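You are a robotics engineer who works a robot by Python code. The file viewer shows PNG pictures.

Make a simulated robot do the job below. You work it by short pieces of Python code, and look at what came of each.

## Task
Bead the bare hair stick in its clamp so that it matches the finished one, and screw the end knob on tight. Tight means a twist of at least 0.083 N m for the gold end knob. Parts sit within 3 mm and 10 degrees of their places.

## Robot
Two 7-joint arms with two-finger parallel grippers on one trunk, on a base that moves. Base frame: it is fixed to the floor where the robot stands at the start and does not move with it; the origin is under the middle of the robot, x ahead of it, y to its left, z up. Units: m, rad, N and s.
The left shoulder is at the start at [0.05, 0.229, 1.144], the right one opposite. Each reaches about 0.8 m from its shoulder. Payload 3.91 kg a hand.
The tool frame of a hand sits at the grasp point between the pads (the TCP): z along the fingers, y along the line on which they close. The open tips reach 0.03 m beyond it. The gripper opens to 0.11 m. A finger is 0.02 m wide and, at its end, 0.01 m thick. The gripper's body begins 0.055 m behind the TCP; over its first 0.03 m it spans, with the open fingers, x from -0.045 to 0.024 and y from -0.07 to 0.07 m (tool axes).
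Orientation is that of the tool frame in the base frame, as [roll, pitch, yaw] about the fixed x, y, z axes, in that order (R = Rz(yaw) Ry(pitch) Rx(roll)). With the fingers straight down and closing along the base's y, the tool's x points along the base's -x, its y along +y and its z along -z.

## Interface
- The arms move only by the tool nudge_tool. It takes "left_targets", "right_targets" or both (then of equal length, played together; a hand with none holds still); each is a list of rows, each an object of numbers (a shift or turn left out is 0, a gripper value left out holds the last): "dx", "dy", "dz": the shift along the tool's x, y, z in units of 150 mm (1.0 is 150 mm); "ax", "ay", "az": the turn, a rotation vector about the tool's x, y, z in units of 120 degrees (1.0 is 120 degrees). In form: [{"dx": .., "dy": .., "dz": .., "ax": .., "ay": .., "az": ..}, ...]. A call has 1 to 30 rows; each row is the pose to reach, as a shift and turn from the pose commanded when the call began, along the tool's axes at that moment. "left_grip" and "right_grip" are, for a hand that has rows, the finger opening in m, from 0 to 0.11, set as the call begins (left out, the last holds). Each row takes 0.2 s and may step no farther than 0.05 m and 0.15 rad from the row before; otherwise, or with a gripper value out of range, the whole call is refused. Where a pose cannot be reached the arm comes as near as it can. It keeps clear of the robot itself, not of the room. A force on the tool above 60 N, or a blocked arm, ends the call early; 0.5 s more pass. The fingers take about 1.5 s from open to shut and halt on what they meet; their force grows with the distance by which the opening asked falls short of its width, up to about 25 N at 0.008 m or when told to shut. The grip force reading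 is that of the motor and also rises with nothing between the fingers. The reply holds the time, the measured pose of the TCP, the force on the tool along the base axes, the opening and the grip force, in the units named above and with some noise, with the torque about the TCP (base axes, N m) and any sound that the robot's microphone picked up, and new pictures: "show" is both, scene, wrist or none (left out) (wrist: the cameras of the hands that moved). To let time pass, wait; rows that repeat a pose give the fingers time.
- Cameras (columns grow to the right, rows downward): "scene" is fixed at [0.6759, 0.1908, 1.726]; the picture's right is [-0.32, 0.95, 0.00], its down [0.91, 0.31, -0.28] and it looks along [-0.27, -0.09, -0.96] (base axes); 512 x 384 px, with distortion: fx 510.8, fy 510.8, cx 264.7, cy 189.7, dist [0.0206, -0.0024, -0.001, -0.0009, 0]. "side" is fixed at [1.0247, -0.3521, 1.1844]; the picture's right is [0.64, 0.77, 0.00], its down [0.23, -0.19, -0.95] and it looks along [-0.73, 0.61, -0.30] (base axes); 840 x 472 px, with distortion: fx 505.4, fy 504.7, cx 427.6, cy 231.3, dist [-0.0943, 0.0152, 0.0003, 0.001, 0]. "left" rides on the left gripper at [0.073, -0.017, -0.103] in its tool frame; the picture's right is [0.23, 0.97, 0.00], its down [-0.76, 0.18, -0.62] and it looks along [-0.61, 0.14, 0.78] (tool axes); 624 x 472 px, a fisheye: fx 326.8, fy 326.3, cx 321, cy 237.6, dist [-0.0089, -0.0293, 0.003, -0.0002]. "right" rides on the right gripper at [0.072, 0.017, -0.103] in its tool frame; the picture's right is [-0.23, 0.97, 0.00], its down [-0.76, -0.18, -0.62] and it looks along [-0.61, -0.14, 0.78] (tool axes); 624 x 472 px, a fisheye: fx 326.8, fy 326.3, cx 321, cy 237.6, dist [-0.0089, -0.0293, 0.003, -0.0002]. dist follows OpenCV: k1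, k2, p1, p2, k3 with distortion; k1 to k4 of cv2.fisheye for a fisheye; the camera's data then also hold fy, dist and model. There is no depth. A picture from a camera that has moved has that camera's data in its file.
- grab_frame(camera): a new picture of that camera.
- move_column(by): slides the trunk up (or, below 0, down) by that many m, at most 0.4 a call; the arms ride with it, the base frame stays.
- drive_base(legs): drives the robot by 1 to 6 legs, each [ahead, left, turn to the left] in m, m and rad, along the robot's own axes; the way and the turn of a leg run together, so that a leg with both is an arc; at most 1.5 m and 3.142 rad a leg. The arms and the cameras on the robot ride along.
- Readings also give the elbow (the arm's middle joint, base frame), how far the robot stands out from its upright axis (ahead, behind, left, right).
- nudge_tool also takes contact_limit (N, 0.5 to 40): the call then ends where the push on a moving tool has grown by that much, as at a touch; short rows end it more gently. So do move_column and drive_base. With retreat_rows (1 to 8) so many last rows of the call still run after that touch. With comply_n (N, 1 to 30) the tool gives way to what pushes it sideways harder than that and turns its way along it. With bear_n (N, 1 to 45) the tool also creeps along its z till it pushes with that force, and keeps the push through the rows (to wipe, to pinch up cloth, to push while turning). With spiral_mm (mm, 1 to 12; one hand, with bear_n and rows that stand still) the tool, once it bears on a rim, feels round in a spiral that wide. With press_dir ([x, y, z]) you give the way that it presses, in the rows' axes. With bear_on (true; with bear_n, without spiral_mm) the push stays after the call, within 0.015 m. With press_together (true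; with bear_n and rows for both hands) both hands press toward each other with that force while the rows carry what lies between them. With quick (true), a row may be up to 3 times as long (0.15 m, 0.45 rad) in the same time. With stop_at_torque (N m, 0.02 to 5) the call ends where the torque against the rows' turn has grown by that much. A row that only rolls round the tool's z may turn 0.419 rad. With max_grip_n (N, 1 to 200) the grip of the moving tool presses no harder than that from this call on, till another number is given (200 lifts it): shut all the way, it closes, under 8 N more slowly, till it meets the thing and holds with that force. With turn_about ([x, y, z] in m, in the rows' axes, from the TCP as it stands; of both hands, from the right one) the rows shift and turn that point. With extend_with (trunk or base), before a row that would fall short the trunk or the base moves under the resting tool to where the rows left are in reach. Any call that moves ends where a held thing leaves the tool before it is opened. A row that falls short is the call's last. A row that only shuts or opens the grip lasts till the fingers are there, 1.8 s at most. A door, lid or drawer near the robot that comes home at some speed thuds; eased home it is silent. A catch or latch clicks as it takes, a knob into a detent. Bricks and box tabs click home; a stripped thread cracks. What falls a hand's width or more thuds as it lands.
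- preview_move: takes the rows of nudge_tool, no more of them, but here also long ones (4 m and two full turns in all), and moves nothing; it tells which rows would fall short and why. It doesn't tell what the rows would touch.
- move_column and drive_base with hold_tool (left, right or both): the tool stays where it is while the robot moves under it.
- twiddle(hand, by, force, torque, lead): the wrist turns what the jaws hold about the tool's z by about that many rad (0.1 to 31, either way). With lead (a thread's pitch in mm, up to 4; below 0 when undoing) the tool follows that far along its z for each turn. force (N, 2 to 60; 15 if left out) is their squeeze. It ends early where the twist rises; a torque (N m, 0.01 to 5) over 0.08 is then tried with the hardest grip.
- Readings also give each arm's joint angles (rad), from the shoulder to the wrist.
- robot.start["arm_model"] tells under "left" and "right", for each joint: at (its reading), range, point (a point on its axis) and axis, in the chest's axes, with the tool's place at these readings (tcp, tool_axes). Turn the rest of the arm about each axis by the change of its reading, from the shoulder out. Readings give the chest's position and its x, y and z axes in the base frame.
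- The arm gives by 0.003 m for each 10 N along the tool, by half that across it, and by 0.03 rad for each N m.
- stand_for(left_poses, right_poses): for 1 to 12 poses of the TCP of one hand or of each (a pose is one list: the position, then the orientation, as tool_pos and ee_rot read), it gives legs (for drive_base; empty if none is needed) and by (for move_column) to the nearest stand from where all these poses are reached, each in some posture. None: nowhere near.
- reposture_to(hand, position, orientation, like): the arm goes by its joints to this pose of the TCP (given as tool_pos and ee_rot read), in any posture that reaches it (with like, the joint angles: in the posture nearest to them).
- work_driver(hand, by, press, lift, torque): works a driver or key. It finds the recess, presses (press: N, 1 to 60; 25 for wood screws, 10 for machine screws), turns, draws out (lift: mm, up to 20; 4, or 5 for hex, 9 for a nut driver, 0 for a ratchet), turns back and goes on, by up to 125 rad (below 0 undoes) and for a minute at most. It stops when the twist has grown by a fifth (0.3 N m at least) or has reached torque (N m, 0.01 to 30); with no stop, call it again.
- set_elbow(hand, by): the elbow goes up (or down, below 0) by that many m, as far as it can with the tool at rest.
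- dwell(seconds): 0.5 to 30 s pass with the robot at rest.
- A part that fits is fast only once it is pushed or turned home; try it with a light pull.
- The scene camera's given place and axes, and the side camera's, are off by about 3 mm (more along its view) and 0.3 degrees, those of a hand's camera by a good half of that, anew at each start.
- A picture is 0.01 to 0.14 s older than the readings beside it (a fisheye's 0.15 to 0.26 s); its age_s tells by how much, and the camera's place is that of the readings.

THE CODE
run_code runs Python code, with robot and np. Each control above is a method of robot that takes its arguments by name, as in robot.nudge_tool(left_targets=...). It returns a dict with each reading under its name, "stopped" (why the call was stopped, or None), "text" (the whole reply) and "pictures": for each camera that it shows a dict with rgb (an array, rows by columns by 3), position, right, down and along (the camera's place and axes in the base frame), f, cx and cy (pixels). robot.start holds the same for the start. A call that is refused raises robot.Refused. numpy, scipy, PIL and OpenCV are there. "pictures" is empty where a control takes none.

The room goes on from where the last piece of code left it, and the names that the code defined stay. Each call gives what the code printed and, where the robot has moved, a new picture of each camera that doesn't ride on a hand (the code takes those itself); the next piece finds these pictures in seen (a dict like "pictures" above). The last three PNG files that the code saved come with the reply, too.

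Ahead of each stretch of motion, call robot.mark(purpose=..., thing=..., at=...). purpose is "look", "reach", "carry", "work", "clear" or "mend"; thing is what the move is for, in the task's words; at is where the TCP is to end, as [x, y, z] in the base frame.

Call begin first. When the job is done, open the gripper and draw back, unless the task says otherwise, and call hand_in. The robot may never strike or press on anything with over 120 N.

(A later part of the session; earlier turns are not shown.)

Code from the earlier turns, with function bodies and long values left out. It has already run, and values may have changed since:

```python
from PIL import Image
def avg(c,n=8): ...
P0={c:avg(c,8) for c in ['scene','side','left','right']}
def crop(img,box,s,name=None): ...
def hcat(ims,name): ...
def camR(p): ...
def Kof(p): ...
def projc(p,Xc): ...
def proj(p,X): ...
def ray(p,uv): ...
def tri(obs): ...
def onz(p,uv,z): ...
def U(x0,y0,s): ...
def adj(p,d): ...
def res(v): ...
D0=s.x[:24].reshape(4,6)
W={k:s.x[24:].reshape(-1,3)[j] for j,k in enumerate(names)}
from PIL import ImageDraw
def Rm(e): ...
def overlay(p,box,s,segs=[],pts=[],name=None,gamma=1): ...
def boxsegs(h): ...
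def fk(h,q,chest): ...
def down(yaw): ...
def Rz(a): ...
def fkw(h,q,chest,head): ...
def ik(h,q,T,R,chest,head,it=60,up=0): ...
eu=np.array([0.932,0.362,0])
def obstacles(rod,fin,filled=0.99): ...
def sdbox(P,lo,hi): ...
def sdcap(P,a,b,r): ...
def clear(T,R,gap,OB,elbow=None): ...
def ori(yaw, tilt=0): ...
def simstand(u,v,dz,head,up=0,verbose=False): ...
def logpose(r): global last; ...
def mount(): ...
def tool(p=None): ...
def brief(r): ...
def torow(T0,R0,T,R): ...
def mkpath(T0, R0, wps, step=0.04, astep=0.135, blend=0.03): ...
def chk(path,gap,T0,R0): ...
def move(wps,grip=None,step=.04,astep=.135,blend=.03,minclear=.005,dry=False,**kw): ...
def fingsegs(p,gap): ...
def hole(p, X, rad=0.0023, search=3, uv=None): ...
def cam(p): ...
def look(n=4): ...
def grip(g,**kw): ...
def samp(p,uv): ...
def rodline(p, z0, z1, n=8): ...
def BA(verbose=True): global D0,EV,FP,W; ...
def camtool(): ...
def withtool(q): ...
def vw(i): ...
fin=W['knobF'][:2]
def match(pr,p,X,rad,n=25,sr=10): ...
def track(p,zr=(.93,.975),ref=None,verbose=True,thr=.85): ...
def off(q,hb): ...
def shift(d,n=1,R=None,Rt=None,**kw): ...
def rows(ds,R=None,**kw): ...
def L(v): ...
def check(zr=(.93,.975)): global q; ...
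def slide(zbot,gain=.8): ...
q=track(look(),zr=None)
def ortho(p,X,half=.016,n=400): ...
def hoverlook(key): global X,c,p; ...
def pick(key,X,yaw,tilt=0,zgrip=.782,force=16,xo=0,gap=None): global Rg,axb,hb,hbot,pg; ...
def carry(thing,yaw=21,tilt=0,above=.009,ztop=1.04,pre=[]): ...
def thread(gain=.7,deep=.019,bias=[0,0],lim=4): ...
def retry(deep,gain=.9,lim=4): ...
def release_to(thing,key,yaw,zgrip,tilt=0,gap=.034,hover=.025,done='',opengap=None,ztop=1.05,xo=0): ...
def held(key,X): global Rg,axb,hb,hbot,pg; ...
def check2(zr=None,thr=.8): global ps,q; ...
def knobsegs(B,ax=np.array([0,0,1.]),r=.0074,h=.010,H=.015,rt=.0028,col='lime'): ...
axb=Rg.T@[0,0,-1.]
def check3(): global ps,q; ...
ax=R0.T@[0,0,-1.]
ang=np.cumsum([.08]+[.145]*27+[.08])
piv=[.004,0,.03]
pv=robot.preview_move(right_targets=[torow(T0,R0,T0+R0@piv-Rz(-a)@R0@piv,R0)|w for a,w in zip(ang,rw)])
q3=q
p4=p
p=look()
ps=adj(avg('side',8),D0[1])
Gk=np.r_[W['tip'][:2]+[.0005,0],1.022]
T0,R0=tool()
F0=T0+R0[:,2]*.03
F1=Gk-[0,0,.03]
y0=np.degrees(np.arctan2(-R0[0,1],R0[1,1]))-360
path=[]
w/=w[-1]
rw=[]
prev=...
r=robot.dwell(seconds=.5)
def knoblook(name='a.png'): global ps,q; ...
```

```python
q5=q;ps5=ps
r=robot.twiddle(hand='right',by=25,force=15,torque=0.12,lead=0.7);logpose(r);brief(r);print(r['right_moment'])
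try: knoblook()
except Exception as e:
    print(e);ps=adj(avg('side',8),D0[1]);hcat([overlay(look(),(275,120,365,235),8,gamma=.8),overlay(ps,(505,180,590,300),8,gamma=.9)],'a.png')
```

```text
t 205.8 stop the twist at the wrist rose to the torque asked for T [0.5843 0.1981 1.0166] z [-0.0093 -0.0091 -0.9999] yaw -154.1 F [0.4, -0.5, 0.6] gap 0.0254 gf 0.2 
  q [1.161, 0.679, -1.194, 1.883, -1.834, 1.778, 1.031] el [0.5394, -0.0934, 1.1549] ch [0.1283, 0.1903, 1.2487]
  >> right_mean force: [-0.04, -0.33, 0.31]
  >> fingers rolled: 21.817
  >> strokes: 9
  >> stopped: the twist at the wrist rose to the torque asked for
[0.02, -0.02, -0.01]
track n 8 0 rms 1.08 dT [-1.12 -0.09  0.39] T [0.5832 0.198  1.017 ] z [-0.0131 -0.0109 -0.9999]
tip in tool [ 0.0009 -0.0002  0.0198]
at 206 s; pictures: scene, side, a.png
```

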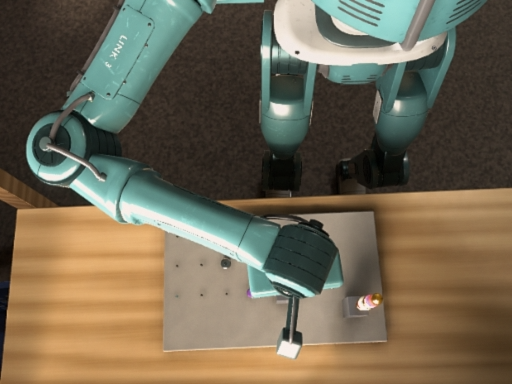

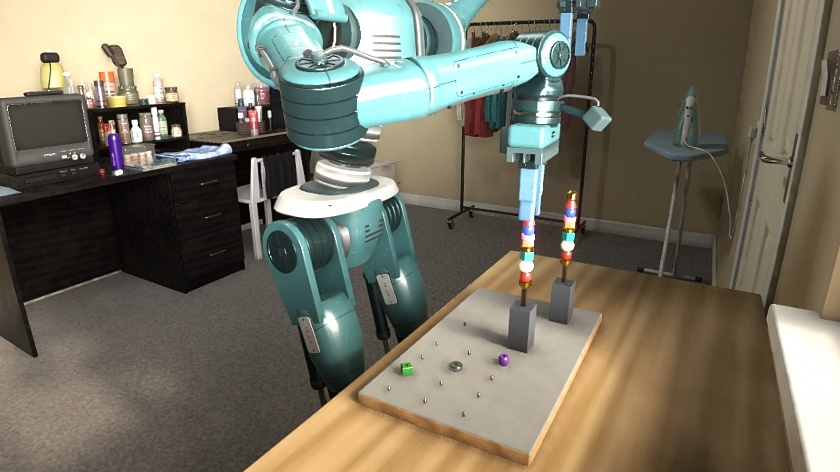

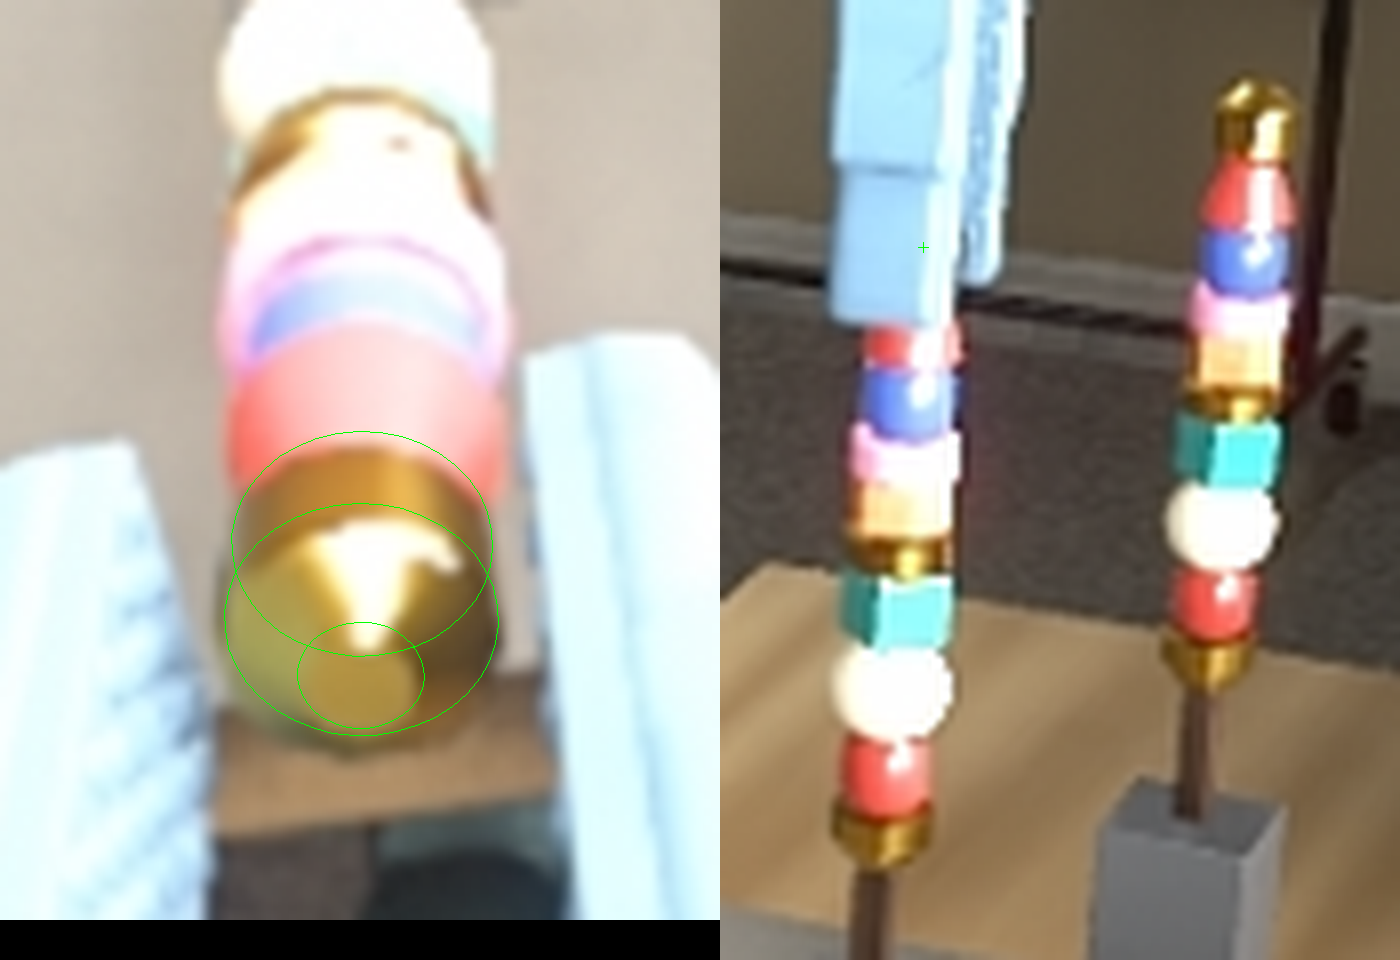

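```python
T0,R0=tool();G=np.r_[T0[:2],1.12]-eu*.07
robot.mark(purpose='clear',thing='gold end knob',at=L(G))
r=move([(T0+[0,0,.055],R0),(G,R0)],grip=.05,blend=.015,minclear=.0)
ps=adj(avg('side',12),D0[1]);pz=adj(avg('scene',8),D0[0])
def elev(p,xy,w=.02,z0=.84,z1=1.015,s=6000):
    d=np.r_[xy,0]-p['position'];e=np.cross(d,[0,0,1.]);e/=np.linalg.norm(e)
    a=np.arange(-w,w,1/s);z=np.arange(z1,z0,-1/s)
    Gd=np.r_[xy,0]+a[None,:,None]*e+z[:,None,None]*[0,0,1.]
    return Image.fromarray(np.clip(samp(p,proj(p,Gd.reshape(-1,3)).reshape(len(z),len(a),2)),0,255).astype(np.uint8))
hcat([elev(ps,W['tip'][:2]),elev(ps,fin),elev(adj(P0['side'],D0[1]),fin)],'a.png')
im=Image.open('a.png');d=ImageDraw.Draw(im)
for z in (1.005,.99,.883):d.line([(0,(1.015-z)*6000),(im.width,(1.015-z)*6000)],fill='lime')
im.save('a.png')
hcat([crop(P0['scene']['rgb'],(155,200,395,360),3),crop(pz['rgb'],(155,200,395,360),3)],'b.png')
```

```text
rows 5 clear ((0.0199, 'tip'), 0, np.float64(3.699189856252222e-06), array([ 1.3011,  0.7208, -1.0439,  2.1459, -1.545 ,  1.9765,  1.2881]))
t 207.3 stop None T [0.5195 0.1728 1.1227] z [-0.0057 -0.0056 -1.    ] yaw -154.2 F [-0.1, -0.1, -0.4] gap 0.0501 gf 0.0 
  q [1.548, 0.787, -1.314, 2.147, -1.445, 1.789, 1.283] el [0.5453, -0.1173, 1.2457] ch [0.1282, 0.1903, 1.2491]
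  >> right joints allow a turn about the tool's z of: [1.745, -4.189]
at 207 s; pictures: scene, side, a.png, b.png
```

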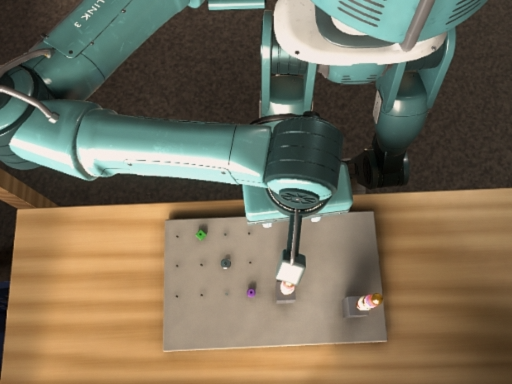

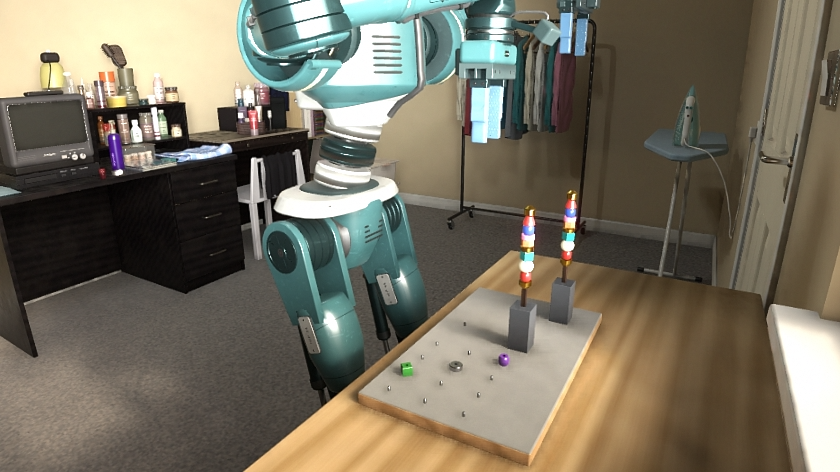

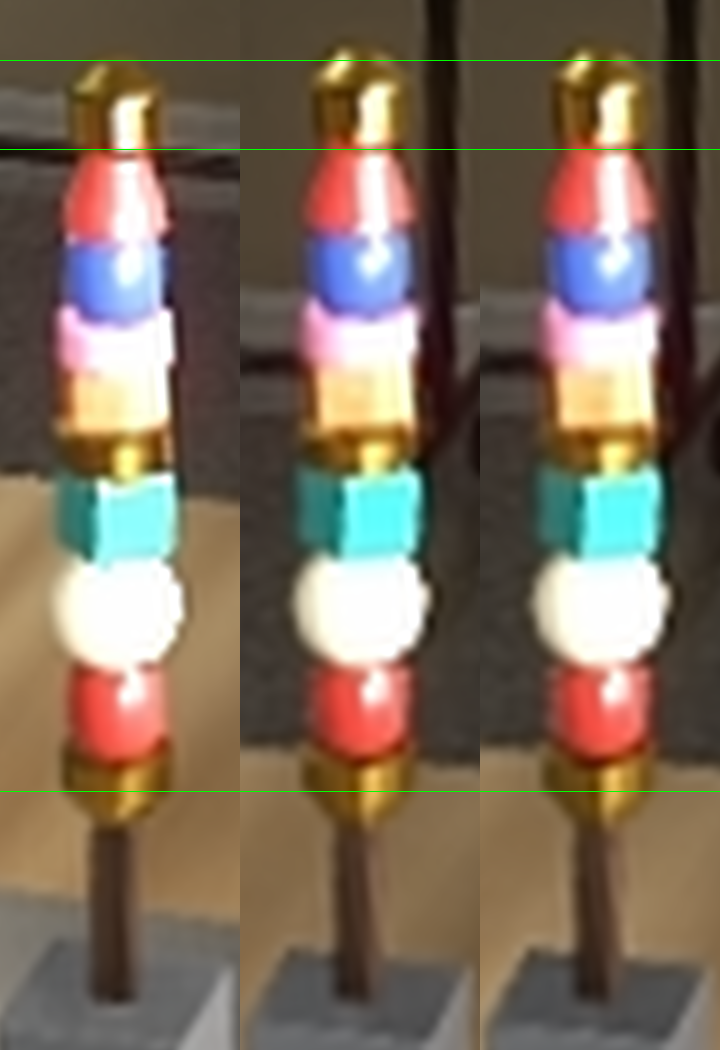

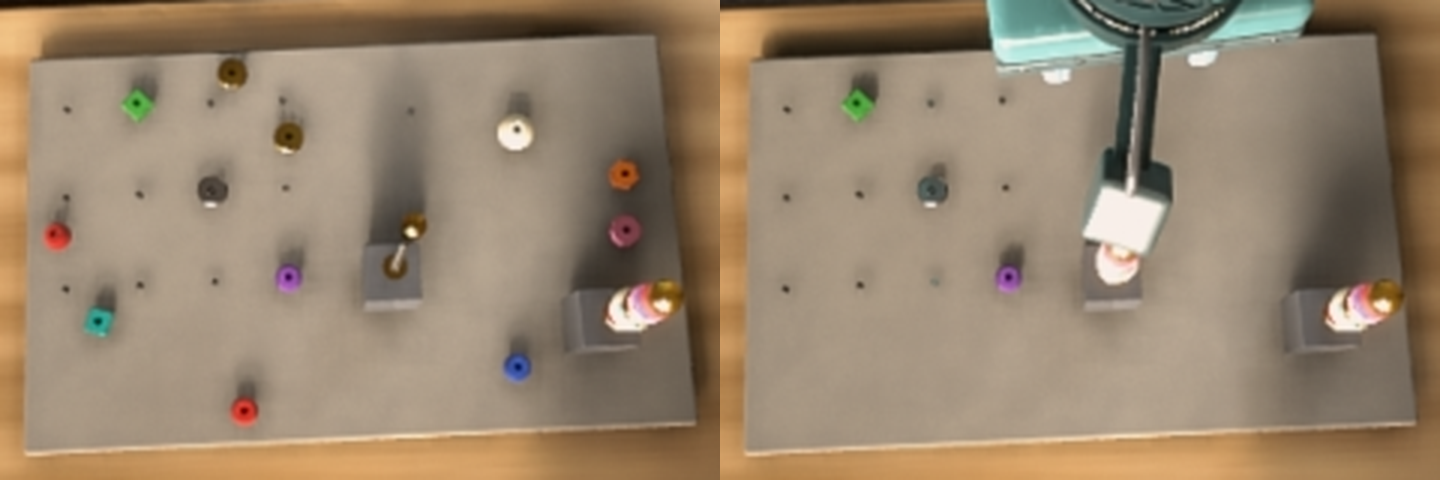

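Request:
hand_in()

```text
Handed in.
```

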